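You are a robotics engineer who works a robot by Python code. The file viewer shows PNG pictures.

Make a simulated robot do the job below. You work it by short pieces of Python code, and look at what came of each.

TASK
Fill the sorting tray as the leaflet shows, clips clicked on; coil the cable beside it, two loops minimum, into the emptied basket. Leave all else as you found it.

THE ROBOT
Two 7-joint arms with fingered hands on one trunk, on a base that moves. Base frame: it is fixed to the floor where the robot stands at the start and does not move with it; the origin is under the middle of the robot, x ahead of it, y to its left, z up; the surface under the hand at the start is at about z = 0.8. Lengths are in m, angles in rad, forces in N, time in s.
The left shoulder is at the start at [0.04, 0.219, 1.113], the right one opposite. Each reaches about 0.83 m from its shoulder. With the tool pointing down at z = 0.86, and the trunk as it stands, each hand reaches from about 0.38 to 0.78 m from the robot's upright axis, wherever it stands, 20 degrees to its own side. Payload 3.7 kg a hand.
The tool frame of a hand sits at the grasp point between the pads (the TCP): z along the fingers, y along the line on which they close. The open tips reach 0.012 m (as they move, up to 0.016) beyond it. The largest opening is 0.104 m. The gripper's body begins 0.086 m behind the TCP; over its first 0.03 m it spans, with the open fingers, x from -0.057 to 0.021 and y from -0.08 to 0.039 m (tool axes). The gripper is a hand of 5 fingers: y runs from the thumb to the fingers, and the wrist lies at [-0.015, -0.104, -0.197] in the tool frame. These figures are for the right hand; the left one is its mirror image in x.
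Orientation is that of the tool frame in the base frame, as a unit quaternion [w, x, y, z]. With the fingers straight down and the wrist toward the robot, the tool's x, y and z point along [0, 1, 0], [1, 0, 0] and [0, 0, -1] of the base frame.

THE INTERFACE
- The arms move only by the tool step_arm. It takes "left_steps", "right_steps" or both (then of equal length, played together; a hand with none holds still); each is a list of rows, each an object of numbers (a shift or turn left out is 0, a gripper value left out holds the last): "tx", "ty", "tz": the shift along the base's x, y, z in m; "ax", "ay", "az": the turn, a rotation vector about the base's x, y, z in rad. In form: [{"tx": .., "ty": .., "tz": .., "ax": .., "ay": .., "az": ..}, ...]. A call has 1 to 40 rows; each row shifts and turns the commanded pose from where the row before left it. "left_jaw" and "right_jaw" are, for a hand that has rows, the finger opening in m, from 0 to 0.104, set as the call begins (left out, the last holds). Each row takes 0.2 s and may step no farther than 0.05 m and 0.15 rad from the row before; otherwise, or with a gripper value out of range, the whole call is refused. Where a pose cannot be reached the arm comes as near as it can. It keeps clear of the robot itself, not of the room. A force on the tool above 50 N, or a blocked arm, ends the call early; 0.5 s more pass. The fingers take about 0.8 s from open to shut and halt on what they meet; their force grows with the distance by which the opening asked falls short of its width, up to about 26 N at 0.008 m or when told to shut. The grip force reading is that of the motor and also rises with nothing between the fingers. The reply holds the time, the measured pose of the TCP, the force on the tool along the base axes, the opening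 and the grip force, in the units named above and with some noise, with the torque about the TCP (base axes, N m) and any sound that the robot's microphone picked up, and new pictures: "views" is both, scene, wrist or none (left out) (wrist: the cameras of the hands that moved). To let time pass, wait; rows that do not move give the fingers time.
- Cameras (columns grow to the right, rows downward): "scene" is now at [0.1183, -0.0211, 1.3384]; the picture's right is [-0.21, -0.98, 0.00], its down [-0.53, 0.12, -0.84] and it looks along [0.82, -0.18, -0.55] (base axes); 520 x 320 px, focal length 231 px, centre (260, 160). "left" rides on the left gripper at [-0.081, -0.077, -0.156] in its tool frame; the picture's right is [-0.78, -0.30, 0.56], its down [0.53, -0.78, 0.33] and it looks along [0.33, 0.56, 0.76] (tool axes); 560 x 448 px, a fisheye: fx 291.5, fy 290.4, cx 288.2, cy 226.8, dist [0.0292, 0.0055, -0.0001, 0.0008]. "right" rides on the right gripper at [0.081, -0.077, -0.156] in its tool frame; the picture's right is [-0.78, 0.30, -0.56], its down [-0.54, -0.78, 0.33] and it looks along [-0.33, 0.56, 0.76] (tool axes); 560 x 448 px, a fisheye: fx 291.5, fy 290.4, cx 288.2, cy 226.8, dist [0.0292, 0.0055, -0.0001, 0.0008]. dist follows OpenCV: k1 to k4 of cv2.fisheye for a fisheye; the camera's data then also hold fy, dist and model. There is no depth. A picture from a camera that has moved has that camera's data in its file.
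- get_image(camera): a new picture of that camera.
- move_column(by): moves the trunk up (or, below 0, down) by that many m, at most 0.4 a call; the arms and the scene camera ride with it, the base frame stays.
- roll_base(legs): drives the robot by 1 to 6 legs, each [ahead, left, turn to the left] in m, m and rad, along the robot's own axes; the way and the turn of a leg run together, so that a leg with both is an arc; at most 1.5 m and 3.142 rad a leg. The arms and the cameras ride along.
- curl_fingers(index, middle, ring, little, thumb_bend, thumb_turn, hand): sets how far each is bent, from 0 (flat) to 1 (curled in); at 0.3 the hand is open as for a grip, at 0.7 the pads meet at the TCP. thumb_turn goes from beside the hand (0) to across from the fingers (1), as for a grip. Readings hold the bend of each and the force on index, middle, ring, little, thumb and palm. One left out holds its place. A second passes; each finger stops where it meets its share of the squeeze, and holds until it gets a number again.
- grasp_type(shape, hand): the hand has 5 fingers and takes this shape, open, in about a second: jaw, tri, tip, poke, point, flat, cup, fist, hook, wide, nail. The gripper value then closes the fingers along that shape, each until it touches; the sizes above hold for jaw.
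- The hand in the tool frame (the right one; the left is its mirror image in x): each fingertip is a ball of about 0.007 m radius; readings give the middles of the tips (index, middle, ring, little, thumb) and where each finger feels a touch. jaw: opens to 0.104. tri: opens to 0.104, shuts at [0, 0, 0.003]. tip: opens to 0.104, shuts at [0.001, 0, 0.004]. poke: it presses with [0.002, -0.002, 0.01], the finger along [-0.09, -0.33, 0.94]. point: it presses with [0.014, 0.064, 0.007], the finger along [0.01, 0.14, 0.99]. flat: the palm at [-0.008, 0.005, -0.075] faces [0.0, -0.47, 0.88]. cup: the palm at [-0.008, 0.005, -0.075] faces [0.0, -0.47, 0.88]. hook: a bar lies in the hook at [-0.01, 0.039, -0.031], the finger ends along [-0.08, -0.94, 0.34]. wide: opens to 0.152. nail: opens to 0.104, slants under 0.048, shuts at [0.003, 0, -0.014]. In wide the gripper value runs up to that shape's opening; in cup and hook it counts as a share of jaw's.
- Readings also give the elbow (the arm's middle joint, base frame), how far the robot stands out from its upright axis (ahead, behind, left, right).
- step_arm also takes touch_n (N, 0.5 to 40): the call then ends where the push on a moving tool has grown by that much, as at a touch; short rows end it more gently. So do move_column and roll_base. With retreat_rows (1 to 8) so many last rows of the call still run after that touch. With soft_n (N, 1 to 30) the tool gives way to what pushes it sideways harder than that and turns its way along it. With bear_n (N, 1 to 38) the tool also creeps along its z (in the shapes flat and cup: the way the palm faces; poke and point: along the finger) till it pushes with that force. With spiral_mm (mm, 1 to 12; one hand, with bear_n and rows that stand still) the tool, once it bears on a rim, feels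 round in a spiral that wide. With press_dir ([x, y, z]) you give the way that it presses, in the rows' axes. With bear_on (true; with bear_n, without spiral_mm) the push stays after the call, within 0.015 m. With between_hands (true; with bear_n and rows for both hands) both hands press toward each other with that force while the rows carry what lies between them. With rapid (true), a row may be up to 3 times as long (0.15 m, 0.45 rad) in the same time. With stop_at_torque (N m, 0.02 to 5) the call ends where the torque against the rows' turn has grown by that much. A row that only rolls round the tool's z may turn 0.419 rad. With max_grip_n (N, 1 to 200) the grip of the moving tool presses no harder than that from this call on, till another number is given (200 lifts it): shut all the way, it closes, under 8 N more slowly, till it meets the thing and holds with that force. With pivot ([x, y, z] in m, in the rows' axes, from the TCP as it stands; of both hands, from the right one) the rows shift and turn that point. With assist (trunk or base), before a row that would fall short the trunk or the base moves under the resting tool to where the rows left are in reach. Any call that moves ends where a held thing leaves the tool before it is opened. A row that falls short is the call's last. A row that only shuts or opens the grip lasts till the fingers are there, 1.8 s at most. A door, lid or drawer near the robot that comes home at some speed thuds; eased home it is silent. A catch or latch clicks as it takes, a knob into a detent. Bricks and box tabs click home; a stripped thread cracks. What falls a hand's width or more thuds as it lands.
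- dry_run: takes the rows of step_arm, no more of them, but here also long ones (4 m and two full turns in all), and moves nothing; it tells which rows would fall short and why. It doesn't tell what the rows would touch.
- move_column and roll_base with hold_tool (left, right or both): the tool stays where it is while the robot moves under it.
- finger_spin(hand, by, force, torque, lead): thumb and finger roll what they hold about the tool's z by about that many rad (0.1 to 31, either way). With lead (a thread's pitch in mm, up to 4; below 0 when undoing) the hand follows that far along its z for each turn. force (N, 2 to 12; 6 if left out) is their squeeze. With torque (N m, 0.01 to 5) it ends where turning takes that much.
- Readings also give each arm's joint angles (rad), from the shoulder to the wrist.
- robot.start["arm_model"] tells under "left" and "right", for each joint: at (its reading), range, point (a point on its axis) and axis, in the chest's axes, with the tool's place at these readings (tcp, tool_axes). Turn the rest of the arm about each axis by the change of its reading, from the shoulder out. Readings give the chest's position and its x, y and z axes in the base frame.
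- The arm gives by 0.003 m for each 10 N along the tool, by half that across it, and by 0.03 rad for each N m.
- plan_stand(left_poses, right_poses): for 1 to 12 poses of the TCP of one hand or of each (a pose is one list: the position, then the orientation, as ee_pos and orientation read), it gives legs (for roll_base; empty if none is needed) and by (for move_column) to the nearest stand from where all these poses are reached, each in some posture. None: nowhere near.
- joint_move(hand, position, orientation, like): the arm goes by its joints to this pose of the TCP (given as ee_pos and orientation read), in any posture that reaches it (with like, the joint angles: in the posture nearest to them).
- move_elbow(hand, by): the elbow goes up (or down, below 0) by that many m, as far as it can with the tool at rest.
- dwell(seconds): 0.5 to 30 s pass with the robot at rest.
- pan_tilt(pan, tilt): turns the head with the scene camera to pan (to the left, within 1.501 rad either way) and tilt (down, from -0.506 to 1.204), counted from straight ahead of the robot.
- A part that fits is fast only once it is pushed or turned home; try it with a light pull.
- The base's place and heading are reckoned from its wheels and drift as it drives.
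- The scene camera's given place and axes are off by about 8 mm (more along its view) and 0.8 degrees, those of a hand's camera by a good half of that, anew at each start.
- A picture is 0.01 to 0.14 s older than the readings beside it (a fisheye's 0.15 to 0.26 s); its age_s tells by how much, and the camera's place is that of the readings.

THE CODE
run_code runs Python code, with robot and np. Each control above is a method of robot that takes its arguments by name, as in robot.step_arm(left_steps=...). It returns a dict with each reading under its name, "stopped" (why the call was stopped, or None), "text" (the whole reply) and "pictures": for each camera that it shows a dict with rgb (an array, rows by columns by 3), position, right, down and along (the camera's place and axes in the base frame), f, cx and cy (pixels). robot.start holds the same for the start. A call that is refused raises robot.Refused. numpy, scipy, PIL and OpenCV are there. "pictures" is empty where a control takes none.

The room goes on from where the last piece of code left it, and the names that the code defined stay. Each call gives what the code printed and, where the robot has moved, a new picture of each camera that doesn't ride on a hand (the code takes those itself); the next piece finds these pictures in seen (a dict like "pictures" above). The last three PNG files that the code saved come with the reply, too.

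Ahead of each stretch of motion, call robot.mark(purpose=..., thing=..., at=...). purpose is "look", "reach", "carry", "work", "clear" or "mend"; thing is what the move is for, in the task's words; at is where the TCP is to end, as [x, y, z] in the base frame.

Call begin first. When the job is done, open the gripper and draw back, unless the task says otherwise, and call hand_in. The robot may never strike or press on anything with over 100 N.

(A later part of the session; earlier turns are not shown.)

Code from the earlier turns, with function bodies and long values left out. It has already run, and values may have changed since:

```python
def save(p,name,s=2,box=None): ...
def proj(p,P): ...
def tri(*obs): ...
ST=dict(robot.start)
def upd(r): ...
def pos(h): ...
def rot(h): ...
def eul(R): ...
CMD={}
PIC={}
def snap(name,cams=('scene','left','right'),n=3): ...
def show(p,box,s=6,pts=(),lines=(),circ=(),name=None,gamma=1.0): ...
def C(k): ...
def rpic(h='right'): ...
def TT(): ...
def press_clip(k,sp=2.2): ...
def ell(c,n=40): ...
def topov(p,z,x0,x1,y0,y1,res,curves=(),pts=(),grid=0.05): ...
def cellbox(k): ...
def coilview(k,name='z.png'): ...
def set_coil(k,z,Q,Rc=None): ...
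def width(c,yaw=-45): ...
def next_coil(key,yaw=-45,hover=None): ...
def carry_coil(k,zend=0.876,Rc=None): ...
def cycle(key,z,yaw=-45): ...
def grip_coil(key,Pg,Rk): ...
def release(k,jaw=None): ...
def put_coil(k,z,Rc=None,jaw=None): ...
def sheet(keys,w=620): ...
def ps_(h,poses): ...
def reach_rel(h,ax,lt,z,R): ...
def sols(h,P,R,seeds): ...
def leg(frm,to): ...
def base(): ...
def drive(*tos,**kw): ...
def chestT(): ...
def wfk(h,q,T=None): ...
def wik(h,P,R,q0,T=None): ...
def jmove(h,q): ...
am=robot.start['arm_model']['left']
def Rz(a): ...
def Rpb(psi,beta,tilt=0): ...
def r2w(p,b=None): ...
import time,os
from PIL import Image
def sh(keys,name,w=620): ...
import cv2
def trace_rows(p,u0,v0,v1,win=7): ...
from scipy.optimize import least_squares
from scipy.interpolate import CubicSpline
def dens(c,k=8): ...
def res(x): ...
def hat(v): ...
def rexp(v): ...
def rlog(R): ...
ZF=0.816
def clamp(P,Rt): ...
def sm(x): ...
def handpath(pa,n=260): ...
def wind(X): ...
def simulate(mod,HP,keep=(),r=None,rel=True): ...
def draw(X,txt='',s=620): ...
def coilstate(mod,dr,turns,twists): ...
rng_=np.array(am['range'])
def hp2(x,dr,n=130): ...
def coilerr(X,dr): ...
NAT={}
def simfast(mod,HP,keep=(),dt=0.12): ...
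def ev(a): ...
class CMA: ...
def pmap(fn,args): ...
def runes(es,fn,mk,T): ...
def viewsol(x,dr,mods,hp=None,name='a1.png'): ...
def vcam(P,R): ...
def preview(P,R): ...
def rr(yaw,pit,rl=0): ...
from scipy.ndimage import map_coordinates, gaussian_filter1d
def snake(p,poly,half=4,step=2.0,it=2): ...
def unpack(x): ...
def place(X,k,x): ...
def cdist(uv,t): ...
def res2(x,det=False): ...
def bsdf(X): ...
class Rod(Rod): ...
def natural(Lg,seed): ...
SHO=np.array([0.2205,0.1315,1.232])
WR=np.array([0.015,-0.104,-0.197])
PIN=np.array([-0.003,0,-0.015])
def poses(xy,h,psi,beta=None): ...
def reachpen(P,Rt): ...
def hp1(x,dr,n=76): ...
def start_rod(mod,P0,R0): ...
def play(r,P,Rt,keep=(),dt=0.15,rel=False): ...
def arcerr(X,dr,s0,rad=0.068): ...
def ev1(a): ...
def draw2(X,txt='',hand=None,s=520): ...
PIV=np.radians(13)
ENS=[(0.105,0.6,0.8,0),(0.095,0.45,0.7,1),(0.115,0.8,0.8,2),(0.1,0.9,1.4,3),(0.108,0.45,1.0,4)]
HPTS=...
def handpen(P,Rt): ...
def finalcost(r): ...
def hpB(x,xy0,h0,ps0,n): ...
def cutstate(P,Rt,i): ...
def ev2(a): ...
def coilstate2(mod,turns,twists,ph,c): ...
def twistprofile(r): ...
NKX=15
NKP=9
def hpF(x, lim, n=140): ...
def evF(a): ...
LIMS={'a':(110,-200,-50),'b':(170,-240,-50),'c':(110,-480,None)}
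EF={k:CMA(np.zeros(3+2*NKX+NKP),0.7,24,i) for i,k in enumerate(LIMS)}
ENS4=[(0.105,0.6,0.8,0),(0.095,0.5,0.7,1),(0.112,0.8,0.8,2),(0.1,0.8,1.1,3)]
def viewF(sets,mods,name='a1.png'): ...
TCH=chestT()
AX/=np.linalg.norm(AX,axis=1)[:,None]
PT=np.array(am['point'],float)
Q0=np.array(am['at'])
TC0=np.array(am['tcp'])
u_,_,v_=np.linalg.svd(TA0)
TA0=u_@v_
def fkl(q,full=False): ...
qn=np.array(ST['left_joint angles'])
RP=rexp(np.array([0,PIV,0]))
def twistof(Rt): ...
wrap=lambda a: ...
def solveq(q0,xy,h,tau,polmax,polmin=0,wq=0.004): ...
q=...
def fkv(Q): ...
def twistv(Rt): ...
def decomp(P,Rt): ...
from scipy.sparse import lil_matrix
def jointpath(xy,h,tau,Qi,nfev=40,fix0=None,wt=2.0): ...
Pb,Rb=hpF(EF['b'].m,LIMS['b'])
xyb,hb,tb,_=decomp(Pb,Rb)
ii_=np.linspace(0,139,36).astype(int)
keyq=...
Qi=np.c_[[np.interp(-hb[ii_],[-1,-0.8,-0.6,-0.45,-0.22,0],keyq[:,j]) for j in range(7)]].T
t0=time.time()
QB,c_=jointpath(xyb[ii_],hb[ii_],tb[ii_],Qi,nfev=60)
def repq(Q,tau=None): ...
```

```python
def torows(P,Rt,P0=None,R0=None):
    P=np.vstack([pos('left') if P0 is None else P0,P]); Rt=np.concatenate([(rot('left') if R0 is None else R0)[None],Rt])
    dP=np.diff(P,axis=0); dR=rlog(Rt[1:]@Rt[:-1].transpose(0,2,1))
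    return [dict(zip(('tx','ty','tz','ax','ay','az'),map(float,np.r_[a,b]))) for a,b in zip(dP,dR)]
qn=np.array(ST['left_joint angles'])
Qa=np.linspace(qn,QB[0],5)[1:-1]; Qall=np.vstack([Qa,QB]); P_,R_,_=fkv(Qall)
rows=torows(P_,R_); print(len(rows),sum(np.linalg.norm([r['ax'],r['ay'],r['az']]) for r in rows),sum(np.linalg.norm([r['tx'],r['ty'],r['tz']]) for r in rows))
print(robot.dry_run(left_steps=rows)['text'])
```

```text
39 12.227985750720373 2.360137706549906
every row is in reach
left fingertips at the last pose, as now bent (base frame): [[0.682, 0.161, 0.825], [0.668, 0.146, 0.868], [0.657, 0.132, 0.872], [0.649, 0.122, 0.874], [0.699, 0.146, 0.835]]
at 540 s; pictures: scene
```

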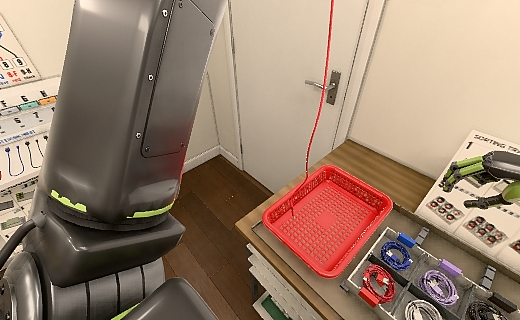

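```python
def swingtab(Q):
    P,R,_=fkv(Q); xy,h,t,pol=decomp(P,R); d=twistv(R)[2]; az=np.degrees(np.unwrap(np.arctan2(d[:,1],d[:,0]))); de=az-t; de-=360*np.round((de[-1]-90)/360)
    o=np.argsort(h); return h[o],gaussian_filter1d(pol,1,mode='nearest')[o],gaussian_filter1d(de,1,mode='nearest')[o]
SW=swingtab(QB)
RREF=np.array([[0,0,-1],[1,0,0],[0,-1,0]],float).T
def poses2(xy,h,tau,sw=None):
    sw=sw or SW; pol=np.radians(np.interp(h,sw[0],sw[1])); az=np.radians(tau+np.interp(h,sw[0],sw[2]))
    d=np.c_[np.sin(pol)*np.cos(az),np.sin(pol)*np.sin(az),-np.cos(pol)]; a=np.c_[np.sin(az),-np.cos(az),0*az]*pol[:,None]
    Rc=rexp(a)@rexp(np.outer(np.radians(tau),[0,0,1]))@RREF; Rt=Rc@RP.T
    return np.c_[xy-d[:,:2]*0.06*sm(h/0.25)[:,None],ZF+h]-Rt@PIN,Rt
P_,R_=poses2(xyb,hb,tb); print(np.abs(decomp(P_,R_)[2]-tb).max(),np.abs(decomp(P_,R_)[0]-xyb).max())
NU=140; UU=np.linspace(0,1,NU); HU=0.014+0.986*np.interp(UU,[0,0.8,0.9,1],[1,0.13,0.04,0])
def smooth_base(xy,tau): return gaussian_filter1d(xy,2.5,axis=0,mode='nearest'),gaussian_filter1d(tau,4,mode='nearest')
BASE=smooth_base(xyb,tb)
def hpG(x,base=None):
    xy0,t0=base or BASE
    xy=xy0+0.02*CubicSpline(np.linspace(0,1,NKX),x[:2*NKX].reshape(NKX,2))(UU); tau=t0+18*CubicSpline(np.linspace(0,1,NKP),x[2*NKX:])(UU)
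    return xy,HU,tau
def taupen(h,tau):
    lo=np.interp(h,[0,0.1,0.25,0.45,0.6,0.8,1],[-255,-230,-160,-70,-30,0,20]); hi=175
    return 2e-4*np.maximum(lo-tau,0).max()+2e-4*np.maximum(tau-hi,0).max()+3e-5*np.maximum(np.diff(tau),0).sum()
def randmod(g):
    rg=np.random.default_rng(1000+g)
    return (round(rg.uniform(0.092,0.113),4),round(rg.uniform(0.45,1.0),3),round(np.exp(rg.uniform(np.log(0.6),np.log(1.4))),3),int(g%40)),rg.normal(0,[0.004,0.004,0.004,6])
def evG(a):
    x,(mod,off)=a; xy,h,tau=hpG(x); P,Rt=poses2(xy+off[:2],h+off[2]*sm(h/0.2),tau+off[3]); r=start_rod(mod,P[0],Rt[0]); fr=play(r,P,Rt,keep=(45,70,95,139),rel=True); NAT.pop(mod,0) if len(NAT)>60 else 0
    e=finalcost(r)+0.25*arcerr(fr[0],-1,0.75,0.063)+0.25*arcerr(fr[1],-1,0.56,0.063)+0.25*arcerr(fr[2],-1,0.36,0.063)+0.15*arcerr(fr[3],-1,0,0.063)
    e+=0.5*handpen(P,Rt)+taupen(h,tau)+0.3*max(np.linalg.norm(P+Rt@WR-SHO,axis=1).max()-0.597,0)+0.004*np.linalg.norm(np.diff(xy,axis=0),axis=1).sum()+0.0002*np.mean(x**2)
    return e if np.isfinite(e) else 1
EG=CMA(np.zeros(2*NKX+NKP),0.7,28,5)
runes(EG,evG,lambda x,g:(x,randmod(g)),560)
```

```text
7.759126674500294e-11 4.551914400963142e-14
561 138 0.27 [[60, 108], [47, 49], [49, 53], [46, 50], [49, 51], [59, 75], [75, 121], [42, 51], [45, 294], [46, 49], [82, 90], [40, 43]]
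at 540 s; pictures: none, as the robot has not moved
```

```python
runes(EG,evG,lambda x,g:(x,randmod(g)),520)
def testG(xy,h,tau,gs,name='a2.png',sw=None):
    def one(g):
        mod,off=randmod(g); P,Rt=poses2(xy+off[:2],h+off[2]*sm(h/0.2),tau+off[3],sw); r=start_rod(mod,P[0],Rt[0]); play(r,P,Rt,rel=True); return r.X,r.rim,mod
    out=pmap(one,list(gs)); ims=[]
    for X,rim,mod in out:
        im=draw2(X,'%.2f %.2f r%d'%(*np.abs(wind(X)),rim)); cv2.putText(im,'%.3f %.2f %.2f'%mod[:3],(2,220),0,0.4,(0,0,0),1,cv2.LINE_AA); ims.append(im)
    Image.fromarray(np.vstack([np.hstack(ims[i:i+12]) for i in range(0,len(ims),12)])).save(name)
xy_,h_,t_=hpG(EG.m); viewF([poses2(xy_,h_,t_)],ENS4); testG(xy_,h_,t_,range(900,948)); print(t_[::10].round())
```

```text
522 266 0.22 [[49, 55], [213, 249], [48, 51], [115, 123], [56, 59], [47, 53], [41, 43], [48, 50], [60, 69], [51, 52], [77, 84], [42, 44]]
[([0.72, -0.02, 1.82], -104), ([0.59, 0.17, 1.72], 37), ([0.67, 0.12, 1.61], 64), ([0.67, -0.07, 1.52], 37), ([0.58, -0.01, 1.42], 12), ([0.62, 0.08, 1.32], -3), ([0.72, 0.11, 1.22], -10), ([0.74, 0.0, 1.12], -30), ([0.6, 0.11, 1.02], -134), ([0.59, 0.19, 0.93], -186), ([0.7, 0.18, 0.85], -204), ([0.69, 0.16, 0.82], -226)] 0.0 0.0
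[ 135.  154.  112.   68.   37.   20.  -17.  -23.  -18.  -39. -129. -194.
 -220. -235.]
at 540 s; pictures: a1.png, a2.png
```

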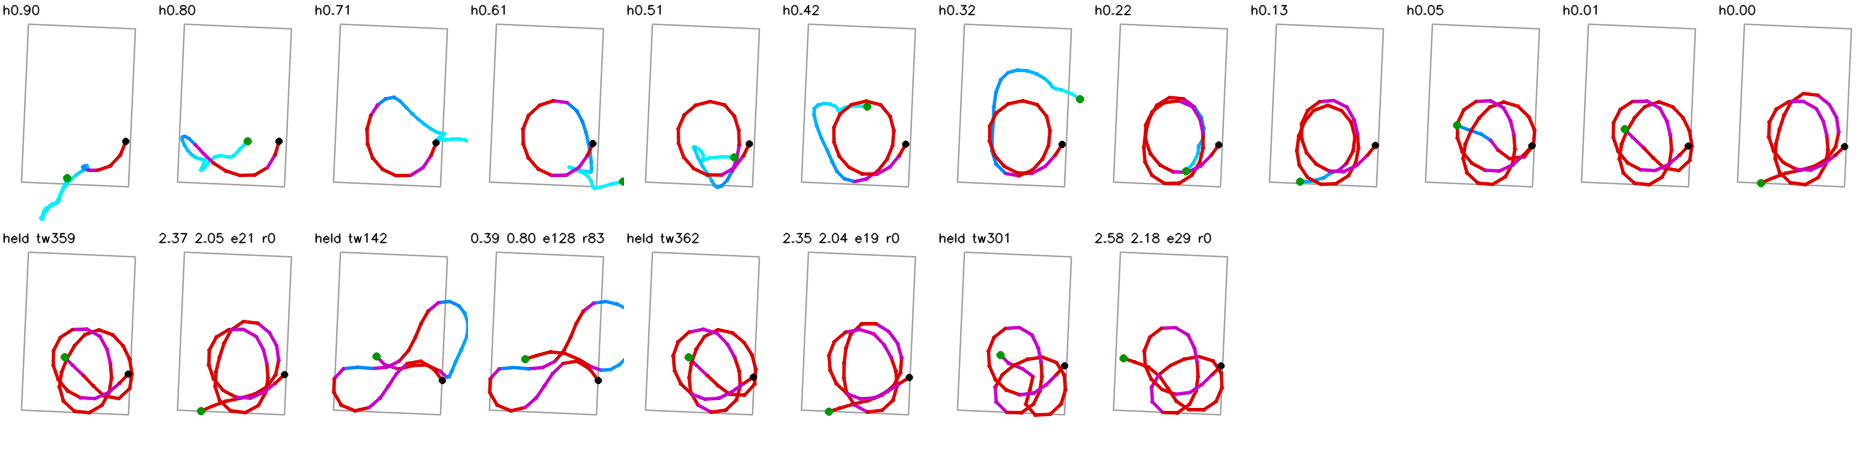

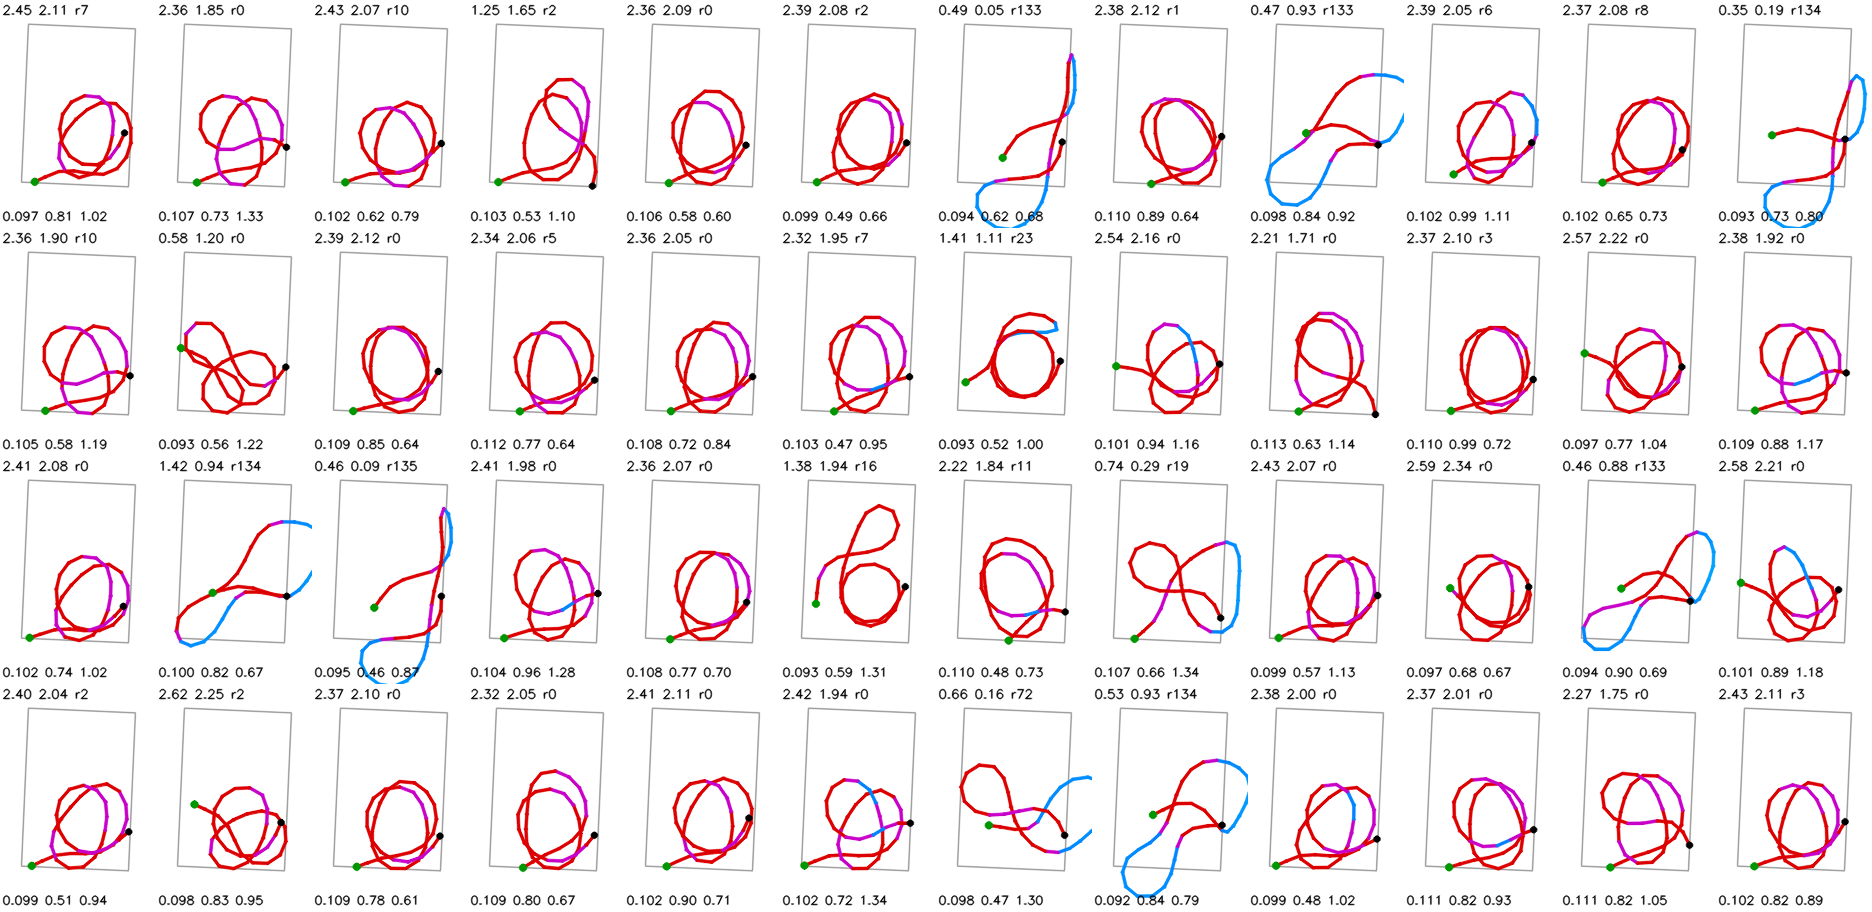

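```python
xyn,hn,tn,_=decomp(pos('left')[None],rot('left')[None]); print(xyn,hn,tn)
xy_,h_,t_=hpG(EG.m); ii_=np.linspace(0,139,33).astype(int)
print(xy_[:16:2].round(3),t_[:16:2].round())
hov=(np.array([0.695,0.105]),1.02,150.)
f_=np.array([0,0.33,0.67,1])
xyA=np.vstack([xyn+np.outer(f_,hov[0]-xyn[0]),xy_[ii_]]); hA=np.r_[hn+f_**1.5*(hov[1]-hn),h_[ii_]-0.01*sm(h_[ii_])]; tA=np.r_[tn+f_*(hov[2]-tn),np.maximum(t_,np.where(h_>0.93,150,-999))[ii_]]
Qi=np.vstack([np.linspace(qn,QB[0],5)[:4],np.c_[[np.interp(-h_[ii_],-decomp(*fkv(QB)[:2])[1],QB[:,j]) for j in range(7)]].T])
QC,c_=jointpath(xyA,hA,tA,Qi,nfev=80,fix0=qn); print(c_); repq(QC,tA)
```

```text
[[0.57633655 0.15774921]] [1.12821981] [64.03507693]
[[0.683 0.021]
 [0.68  0.026]
 [0.652 0.04 ]
 [0.616 0.065]
 [0.581 0.101]
 [0.553 0.141]
 [0.533 0.181]
 [0.523 0.215]] [135. 146. 154. 158. 158. 154. 147. 139.]
1.7769815035183265
1.13 [0.58 0.16] 64 64 pol 46 az -26 z [ 0.5 -0.2  0.9] [ 2.5  0.1 -0.4  0.7 -0.3 -0.9  2.6] [0.41 0.16 1.49]
1.11 [0.62 0.14] 92 92 pol 35 az 59 z [ 0.9 -0.2  0.5] [ 2.5  0.1 -0.8  0.6 -0.2 -0.9  1.9] [0.4  0.14 1.5 ]
1.07 [0.66 0.12] 120 121 pol 67 az 109 z [0.9 0.2 0.3] [ 2.5  0.  -1.1  0.5 -0.2 -0.8  1.4] [0.41 0.13 1.49]
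1.02 [0.69 0.11] 146 150 pol 93 az 133 z [0.9 0.5 0.2] [ 2.5  0.  -1.4  0.5 -0.1 -0.7  1. ] [0.42 0.12 1.48]
0.99 [0.68 0.02] 148 150 pol 102 az 134 z [0.9 0.5 0.2] [ 2.5 -0.  -1.5  0.7  0.1 -0.9  0.9] [0.42 0.11 1.48]
0.96 [0.65 0.04] 152 153 pol 104 az 144 z [0.8 0.6 0.1] [ 2.6  0.  -1.6  0.8  0.3 -1.2  0.8] [0.4  0.13 1.5 ]
0.93 [0.58 0.1 ] 156 157 pol 102 az 155 z [ 0.6  0.8 -0. ] [ 2.7  0.2 -1.7  1.2  0.4 -1.6  0.8] [0.37 0.18 1.51]
0.89 [0.53 0.2 ] 142 142 pol 98 az 154 z [ 0.6  0.8 -0.2] [ 2.8  0.5 -1.7  1.5  0.5 -1.8  0.8] [0.33 0.26 1.5 ]
0.86 [0.53 0.24] 125 125 pol 92 az 145 z [ 0.7  0.6 -0.3] [ 2.8  0.6 -1.6  1.6  0.6 -1.8  1. ] [0.32 0.31 1.48]
0.83 [0.56 0.22] 107 107 pol 85 az 134 z [ 0.8  0.4 -0.4] [ 2.7  0.6 -1.6  1.6  0.7 -1.7  1.2] [0.34 0.31 1.47]
0.79 [0.63 0.13] 84 84 pol 81 az 118 z [ 0.9  0.1 -0.5] [ 2.5  0.5 -1.5  1.6  0.8 -1.6  1.4] [0.38 0.28 1.47]
0.76 [0.67 0.04] 67 67 pol 74 az 106 z [ 0.8 -0.1 -0.5] [ 2.4  0.4 -1.4  1.6  0.9 -1.5  1.6] [0.41 0.25 1.46]
0.73 [ 0.66 -0.01] 53 53 pol 69 az 100 z [ 0.7 -0.3 -0.6] [ 2.4  0.4 -1.4  1.6  1.  -1.5  1.7] [0.43 0.24 1.45]
0.69 [ 0.62 -0.02] 39 39 pol 67 az 98 z [ 0.6 -0.4 -0.7] [ 2.4  0.4 -1.3  1.7  1.2 -1.5  1.8] [0.43 0.25 1.45]
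0.66 [ 0.58 -0.01] 31 31 pol 68 az 100 z [ 0.4 -0.5 -0.8] [ 2.4  0.5 -1.2  1.8  1.4 -1.6  1.8] [0.42 0.27 1.44]
0.63 [0.57 0.02] 24 24 pol 71 az 103 z [ 0.3 -0.5 -0.8] [ 2.3  0.6 -1.2  1.8  1.5 -1.6  1.8] [0.42 0.3  1.43]
0.59 [0.57 0.06] 16 16 pol 74 az 105 z [ 0.1 -0.5 -0.9] [ 2.2  0.7 -1.2  1.8  1.7 -1.7  1.7] [0.42 0.32 1.4 ]
0.56 [0.59 0.08] 1 2 pol 75 az 103 z [-0.1 -0.5 -0.9] [ 2.1  0.7 -1.2  1.7  1.8 -1.7  1.5] [0.43 0.33 1.37]
0.53 [0.62 0.11] -17 -17 pol 69 az 97 z [-0.3 -0.6 -0.7] [ 2.   0.8 -1.2  1.6  2.  -1.6  1.2] [0.43 0.35 1.34]
0.49 [0.64 0.15] -27 -29 pol 59 az 96 z [-0.5 -0.7 -0.6] [ 1.8  0.9 -1.2  1.4  2.2 -1.6  1. ] [0.42 0.37 1.3 ]
0.46 [0.67 0.17] -25 -24 pol 51 az 98 z [-0.4 -0.8 -0.5] [ 1.7  1.  -1.3  1.4  2.2 -1.4  0.8] [0.41 0.39 1.27]
0.43 [0.71 0.18] -20 -20 pol 45 az 97 z [-0.4 -0.8 -0.5] [ 1.7  1.  -1.3  1.3  2.3 -1.3  0.7] [0.41 0.39 1.25]
0.39 [0.76 0.16] -17 -19 pol 43 az 90 z [-0.3 -0.8 -0.5] [ 1.6  0.9 -1.4  1.2  2.3 -1.1  0.5] [0.43 0.37 1.24]
0.36 [0.78 0.12] -17 -16 pol 42 az 82 z [-0.3 -0.8 -0.5] [ 1.5  0.8 -1.4  1.3  2.3 -0.9  0.4] [0.45 0.36 1.23]
0.33 [0.78 0.07] -23 -20 pol 48 az 68 z [-0.3 -0.7 -0.6] [ 1.5  0.7 -1.5  1.3  2.4 -0.9  0.2] [0.46 0.34 1.22]
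0.30 [0.75 0.04] -46 -46 pol 65 az 45 z [-0.4 -0.4 -0.8] [ 1.6  0.6 -1.6  1.3  2.3 -1.1 -0.1] [0.48 0.32 1.24]
0.27 [0.72 0.04] -80 -81 pol 80 az 20 z [-0.4  0.  -0.9] [ 1.7  0.6 -1.7  1.4  2.2 -1.3 -0.4] [0.49 0.3  1.26]
0.23 [0.67 0.06] -120 -119 pol 81 az -7 z [-0.3  0.4 -0.9] [ 1.7  0.5 -1.8  1.5  2.1 -1.5 -0.7] [0.5  0.29 1.28]
0.20 [0.6  0.09] -161 -162 pol 71 az -41 z [-0.   0.7 -0.7] [ 1.8  0.5 -2.   1.7  2.  -1.7 -1.1] [0.5  0.28 1.28]
0.17 [0.56 0.11] -185 -185 pol 68 az -70 z [ 0.2  0.6 -0.7] [ 1.7  0.5 -2.1  1.8  1.8 -1.7 -1.4] [0.5  0.28 1.27]
0.14 [0.57 0.15] -200 -200 pol 71 az -87 z [ 0.4  0.5 -0.8] [ 1.7  0.6 -2.1  1.8  1.7 -1.6 -1.7] [0.5  0.3  1.26]
0.10 [0.63 0.19] -213 -214 pol 75 az -95 z [ 0.5  0.4 -0.8] [ 1.7  0.6 -2.2  1.7  1.5 -1.5 -2. ] [0.49 0.31 1.25]
0.08 [0.67 0.2 ] -222 -222 pol 80 az -101 z [ 0.6  0.3 -0.8] [ 1.6  0.6 -2.1  1.6  1.4 -1.4 -2.2] [0.49 0.31 1.24]
0.05 [0.69 0.18] -229 -229 pol 83 az -108 z [ 0.6  0.1 -0.8] [ 1.6  0.6 -2.1  1.5  1.4 -1.3 -2.3] [0.5  0.3  1.22]
0.04 [0.68 0.16] -234 -234 pol 86 az -116 z [ 0.5  0.  -0.8] [ 1.5  0.5 -2.1  1.5  1.4 -1.3 -2.5] [0.5  0.28 1.21]
0.03 [0.68 0.14] -237 -236 pol 88 az -122 z [ 0.5 -0.  -0.9] [ 1.5  0.5 -2.1  1.4  1.5 -1.3 -2.6] [0.51 0.27 1.2 ]
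0.01 [0.68 0.16] -246 -247 pol 89 az -133 z [ 0.4 -0.1 -0.9] [ 1.5  0.5 -2.2  1.4  1.4 -1.3 -2.8] [0.51 0.28 1.2 ]
at 540 s; pictures: none, as the robot has not moved
```

```python
def qposes(Qk,n,ease=True):
    u=np.linspace(0,1,n+1)[1:]; u=sm(u) if ease else u
    P,R,_=fkv(np.vstack([Qk[:1],CubicSpline(np.linspace(0,1,len(Qk)),Qk)(u)]))
    dP=pos('left')-P[0]; dR=rlog(rot('left')@R[0].T); w=(1-np.r_[0,u])
    return (P+np.outer(w,dP))[1:],(rexp(np.outer(w,dR))@R)[1:]
PA,RA=qposes(QC[:4],26)
for mod in ENS4[:3]:
    r=start_rod(mod,pos('left'),rot('left')); play(r,np.tile(pos('left'),(6,1)),np.tile(rot('left'),(6,1,1)),dt=1); r.V*=0
    fr=play(r,PA,RA,keep=range(0,26,5),dt=0.2); print([X[-1].round(3).tolist() for X in fr],r.rim)
rows=torows(PA,RA); print(max(np.linalg.norm([r['ax'],r['ay'],r['az']]) for r in rows), robot.dry_run(left_steps=rows)['text'][:100])
```

```text
[[0.568, 0.164, 0.94], [0.579, 0.155, 0.929], [0.61, 0.139, 0.909], [0.647, 0.126, 0.888], [0.672, 0.114, 0.866], [0.682, 0.112, 0.856], [0.682, 0.112, 0.856]] 0
[[0.565, 0.164, 0.938], [0.577, 0.154, 0.928], [0.611, 0.136, 0.908], [0.651, 0.122, 0.885], [0.679, 0.111, 0.862], [0.689, 0.111, 0.852], [0.689, 0.111, 0.852]] 0
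[[0.569, 0.164, 0.939], [0.58, 0.155, 0.929], [0.61, 0.141, 0.909], [0.644, 0.129, 0.888], [0.668, 0.115, 0.868], [0.677, 0.112, 0.858], [0.677, 0.112, 0.858]] 0
0.15652459805800384 every row is in reach
left fingertips at the last pose, as now bent (base frame): [[0.734, 0.061, 1.
at 540 s; pictures: scene
```

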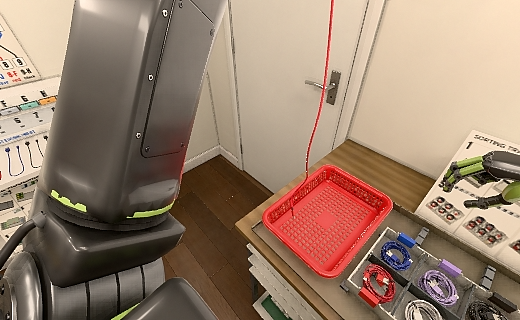

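```python
snap('bg',cams=('scene','right'),n=8)
LOG=[]
def runposes(P,Rt,**kw):
    rows=torows(P,Rt); upd(robot.step_arm(left_steps=rows,**kw)); CMD.pop('left',None)
    LOG.append((P.copy(),Rt.copy(),pos('left').copy(),rot('left').copy()))
    print('stopped',ST.get('stopped'),'err',((pos('left')-P[-1])*1000).round(1),np.degrees(rlog(rot('left')@Rt[-1].T)).round(1),'q',ST['left_joint angles'],'gap',ST['left_finger_gap'],'F',ST['left_force'],'chest',ST['chest position'],ST['clock'])
PA,RA=qposes(QC[:4],32)
robot.mark(purpose='carry',thing='cable',at=[float(v) for v in PA[-1]])
runposes(PA,RA)
save(rpic('left'),'a1.png',2)
```

```text
stopped None err [-0.4  2.   1.3] [0.1 0.2 0.2] q [2.389, -0.003, -1.121, 0.515, -0.257, -0.731, 0.881] gap 0.0101 F [-0.2, -0.3, -0.1] chest [0.1932, -0.0853, 1.231] 547.4
at 548 s; pictures: scene, a1.png
```

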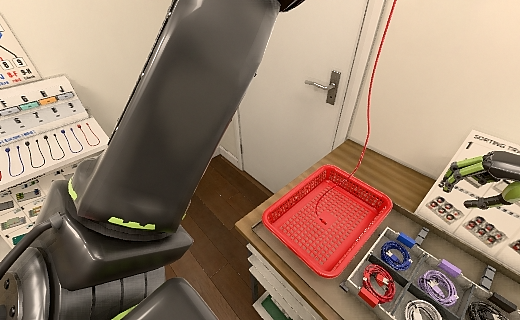

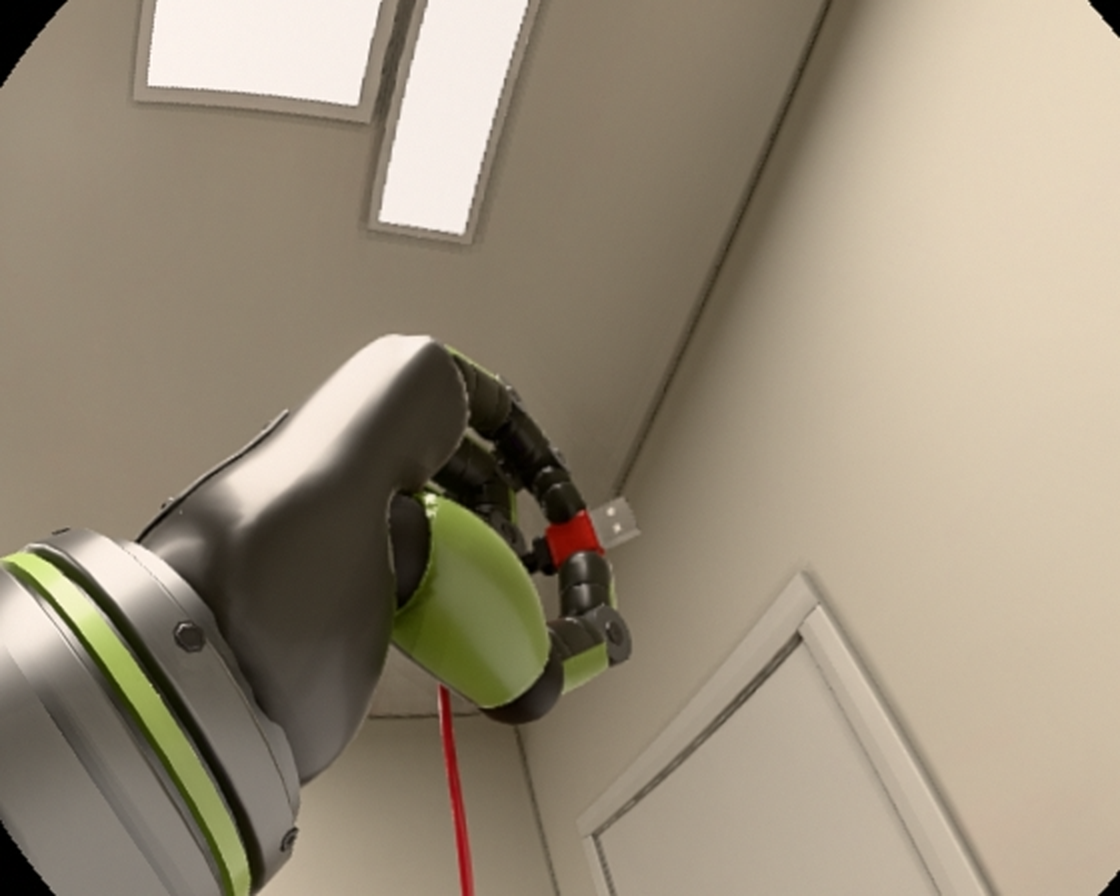

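```python
snap('n0',cams=('scene','right','left'),n=2)
show(PIC['n0s'],(240,90,420,290),s=6,name='a1.png'); show(PIC['n0r'],(50,0,330,340),s=4,name='a2.png')
```

```text
at 549 s; pictures: a1.png, a2.png
```

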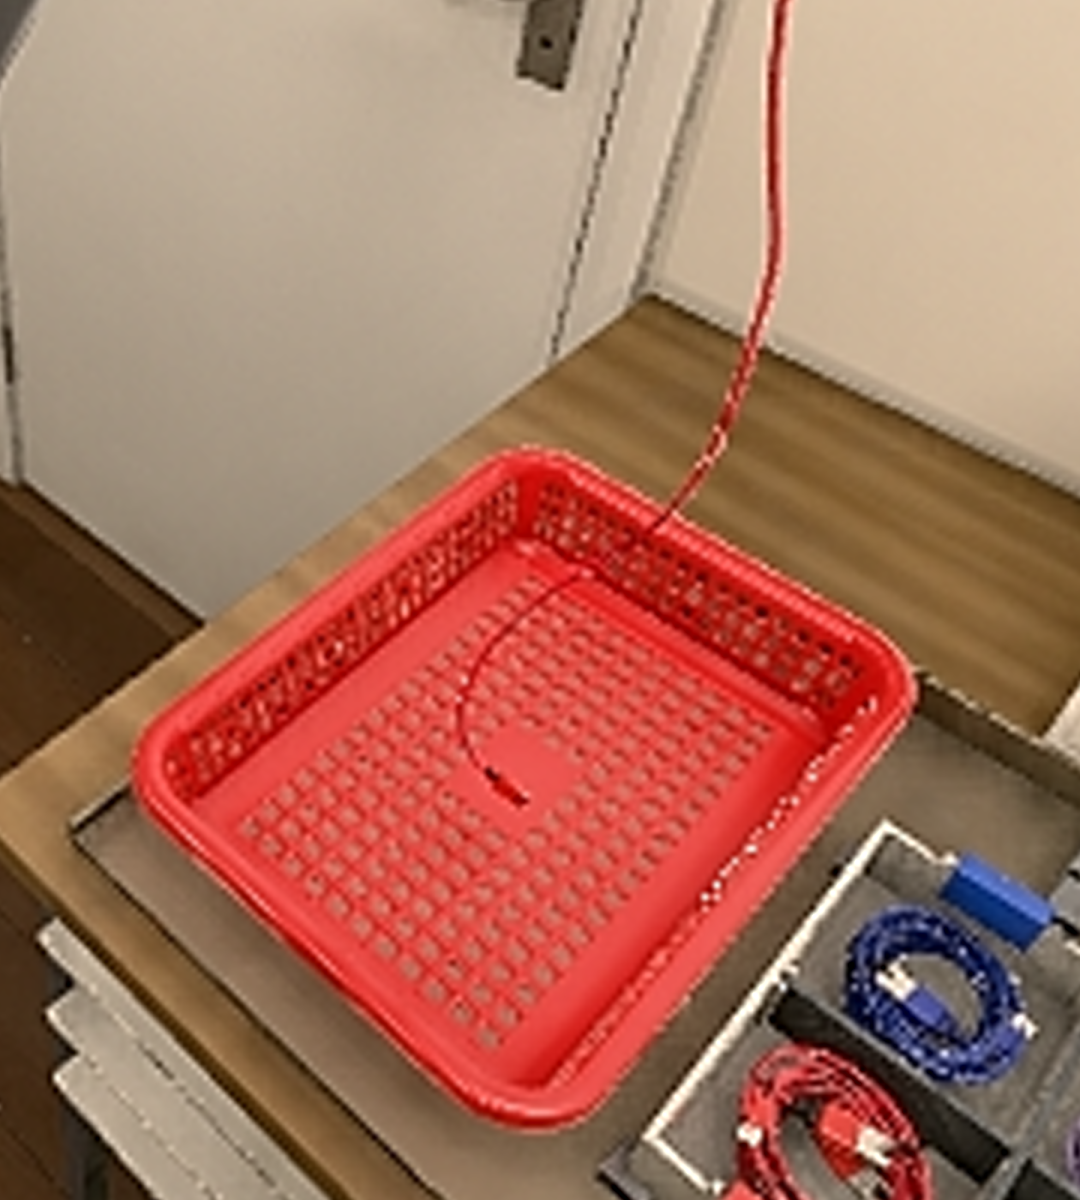

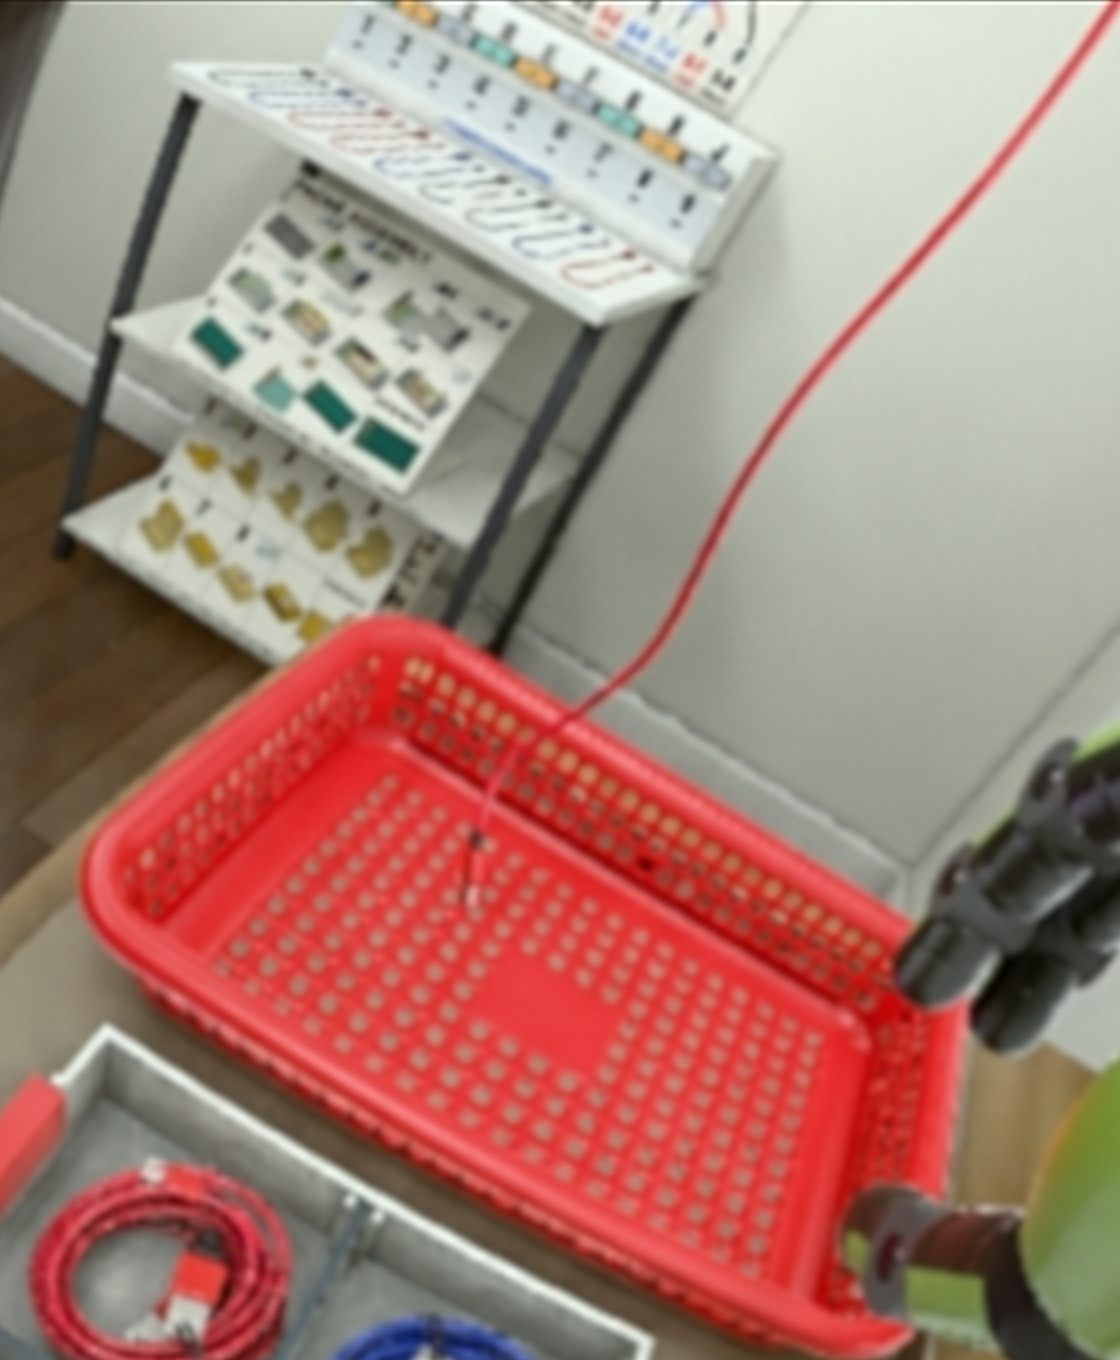

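```python
BOX={'s':(240,110,420,290),'r':(55,70,315,340)}
def diffimg(p,bg,box):
    a=p['rgb'].astype(np.float32); b=bg['rgb'].astype(np.float32); x0,y0,x1,y1=box
    g=lambda im:cv2.GaussianBlur(im[...,0]*0.3+im[...,1]*0.7,(0,0),0.7)
    m=np.zeros(a.shape[:2],np.uint8); m[y0:y1,x0:x1]=1; M=np.eye(2,3,dtype=np.float32)
    try: _,M=cv2.findTransformECC(g(a),g(b),M,cv2.MOTION_EUCLIDEAN,(3,60,1e-6),m,1)
    except Exception as e: print('ecc fail')
    b=cv2.warpAffine(b,M,a.shape[1::-1],flags=cv2.INTER_CUBIC|cv2.WARP_INVERSE_MAP)
    d=a-b; lo=np.stack([cv2.medianBlur(np.clip(d[...,c]+128,0,255).astype(np.uint8),21) for c in range(3)],2).astype(np.float32)-128
    return d-lo
def spl(X,k=8):
    t=np.arange(len(X)); return CubicSpline(t,X)(np.linspace(0,t[-1],(len(X)-1)*k+1))
def viewobs(key,curves=(),traces=None,name='a1.png',gain=4):
    out=[]
    for c,s in(('s',5),('r',3.4)):
        p=PIC[key+c]; box=BOX[c]; d=diffimg(p,PIC['bg'+c],box); col=[]
        for im in(p['rgb'],np.clip(128+gain*d,0,255).astype(np.uint8)):
            M=np.array([[s,0,-box[0]*s],[0,s,-box[1]*s]],float); col.append(cv2.warpAffine(im,M,(900,918),flags=cv2.INTER_CUBIC))
        pc=C(key+c)
        for j,X in enumerate(curves):
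            uv=(np.asarray(proj(pc,spl(X)))-box[:2])*s; cv2.polylines(col[0],[(uv*16).astype(np.int32)],False,[(0,255,255),(255,255,0),(0,0,255),(0,255,0)][j%4],1,cv2.LINE_AA,4)
        if traces and c in traces:
            for u in traces[c]: cv2.circle(col[0],tuple(((u-box[:2])*s).astype(int).tolist()),1,(0,0,255),-1)
        out.append(col)
    Image.fromarray(np.hstack([o[0] for o in out])).save(name); Image.fromarray(np.hstack([o[1] for o in out])).save('a2.png')
def hang(mod):
    r=start_rod(mod,pos('left'),rot('left')); play(r,np.tile(pos('left'),(15,1)),np.tile(rot('left'),(15,1,1)),dt=1); r.V*=0; return r
rs=[hang(m) for m in[(0.095,0.7,0.8,0),(0.11,0.7,0.8,0)]]
viewobs('n0',[r.X for r in rs])
print(tri((C('n0s'),240+527/6,90+803/6),(C('n0r'),50+467/4,910/4)),[r.X[-1].round(3) for r in rs])
```

```text
(array([0.68141318, 0.10987663, 0.86994144]), [array([-0. , -0.5]), array([-0.8,  0.4])]) [array([0.688, 0.111, 0.854]), array([0.679, 0.113, 0.86 ])]
at 549 s; pictures: a1.png, a2.png
```

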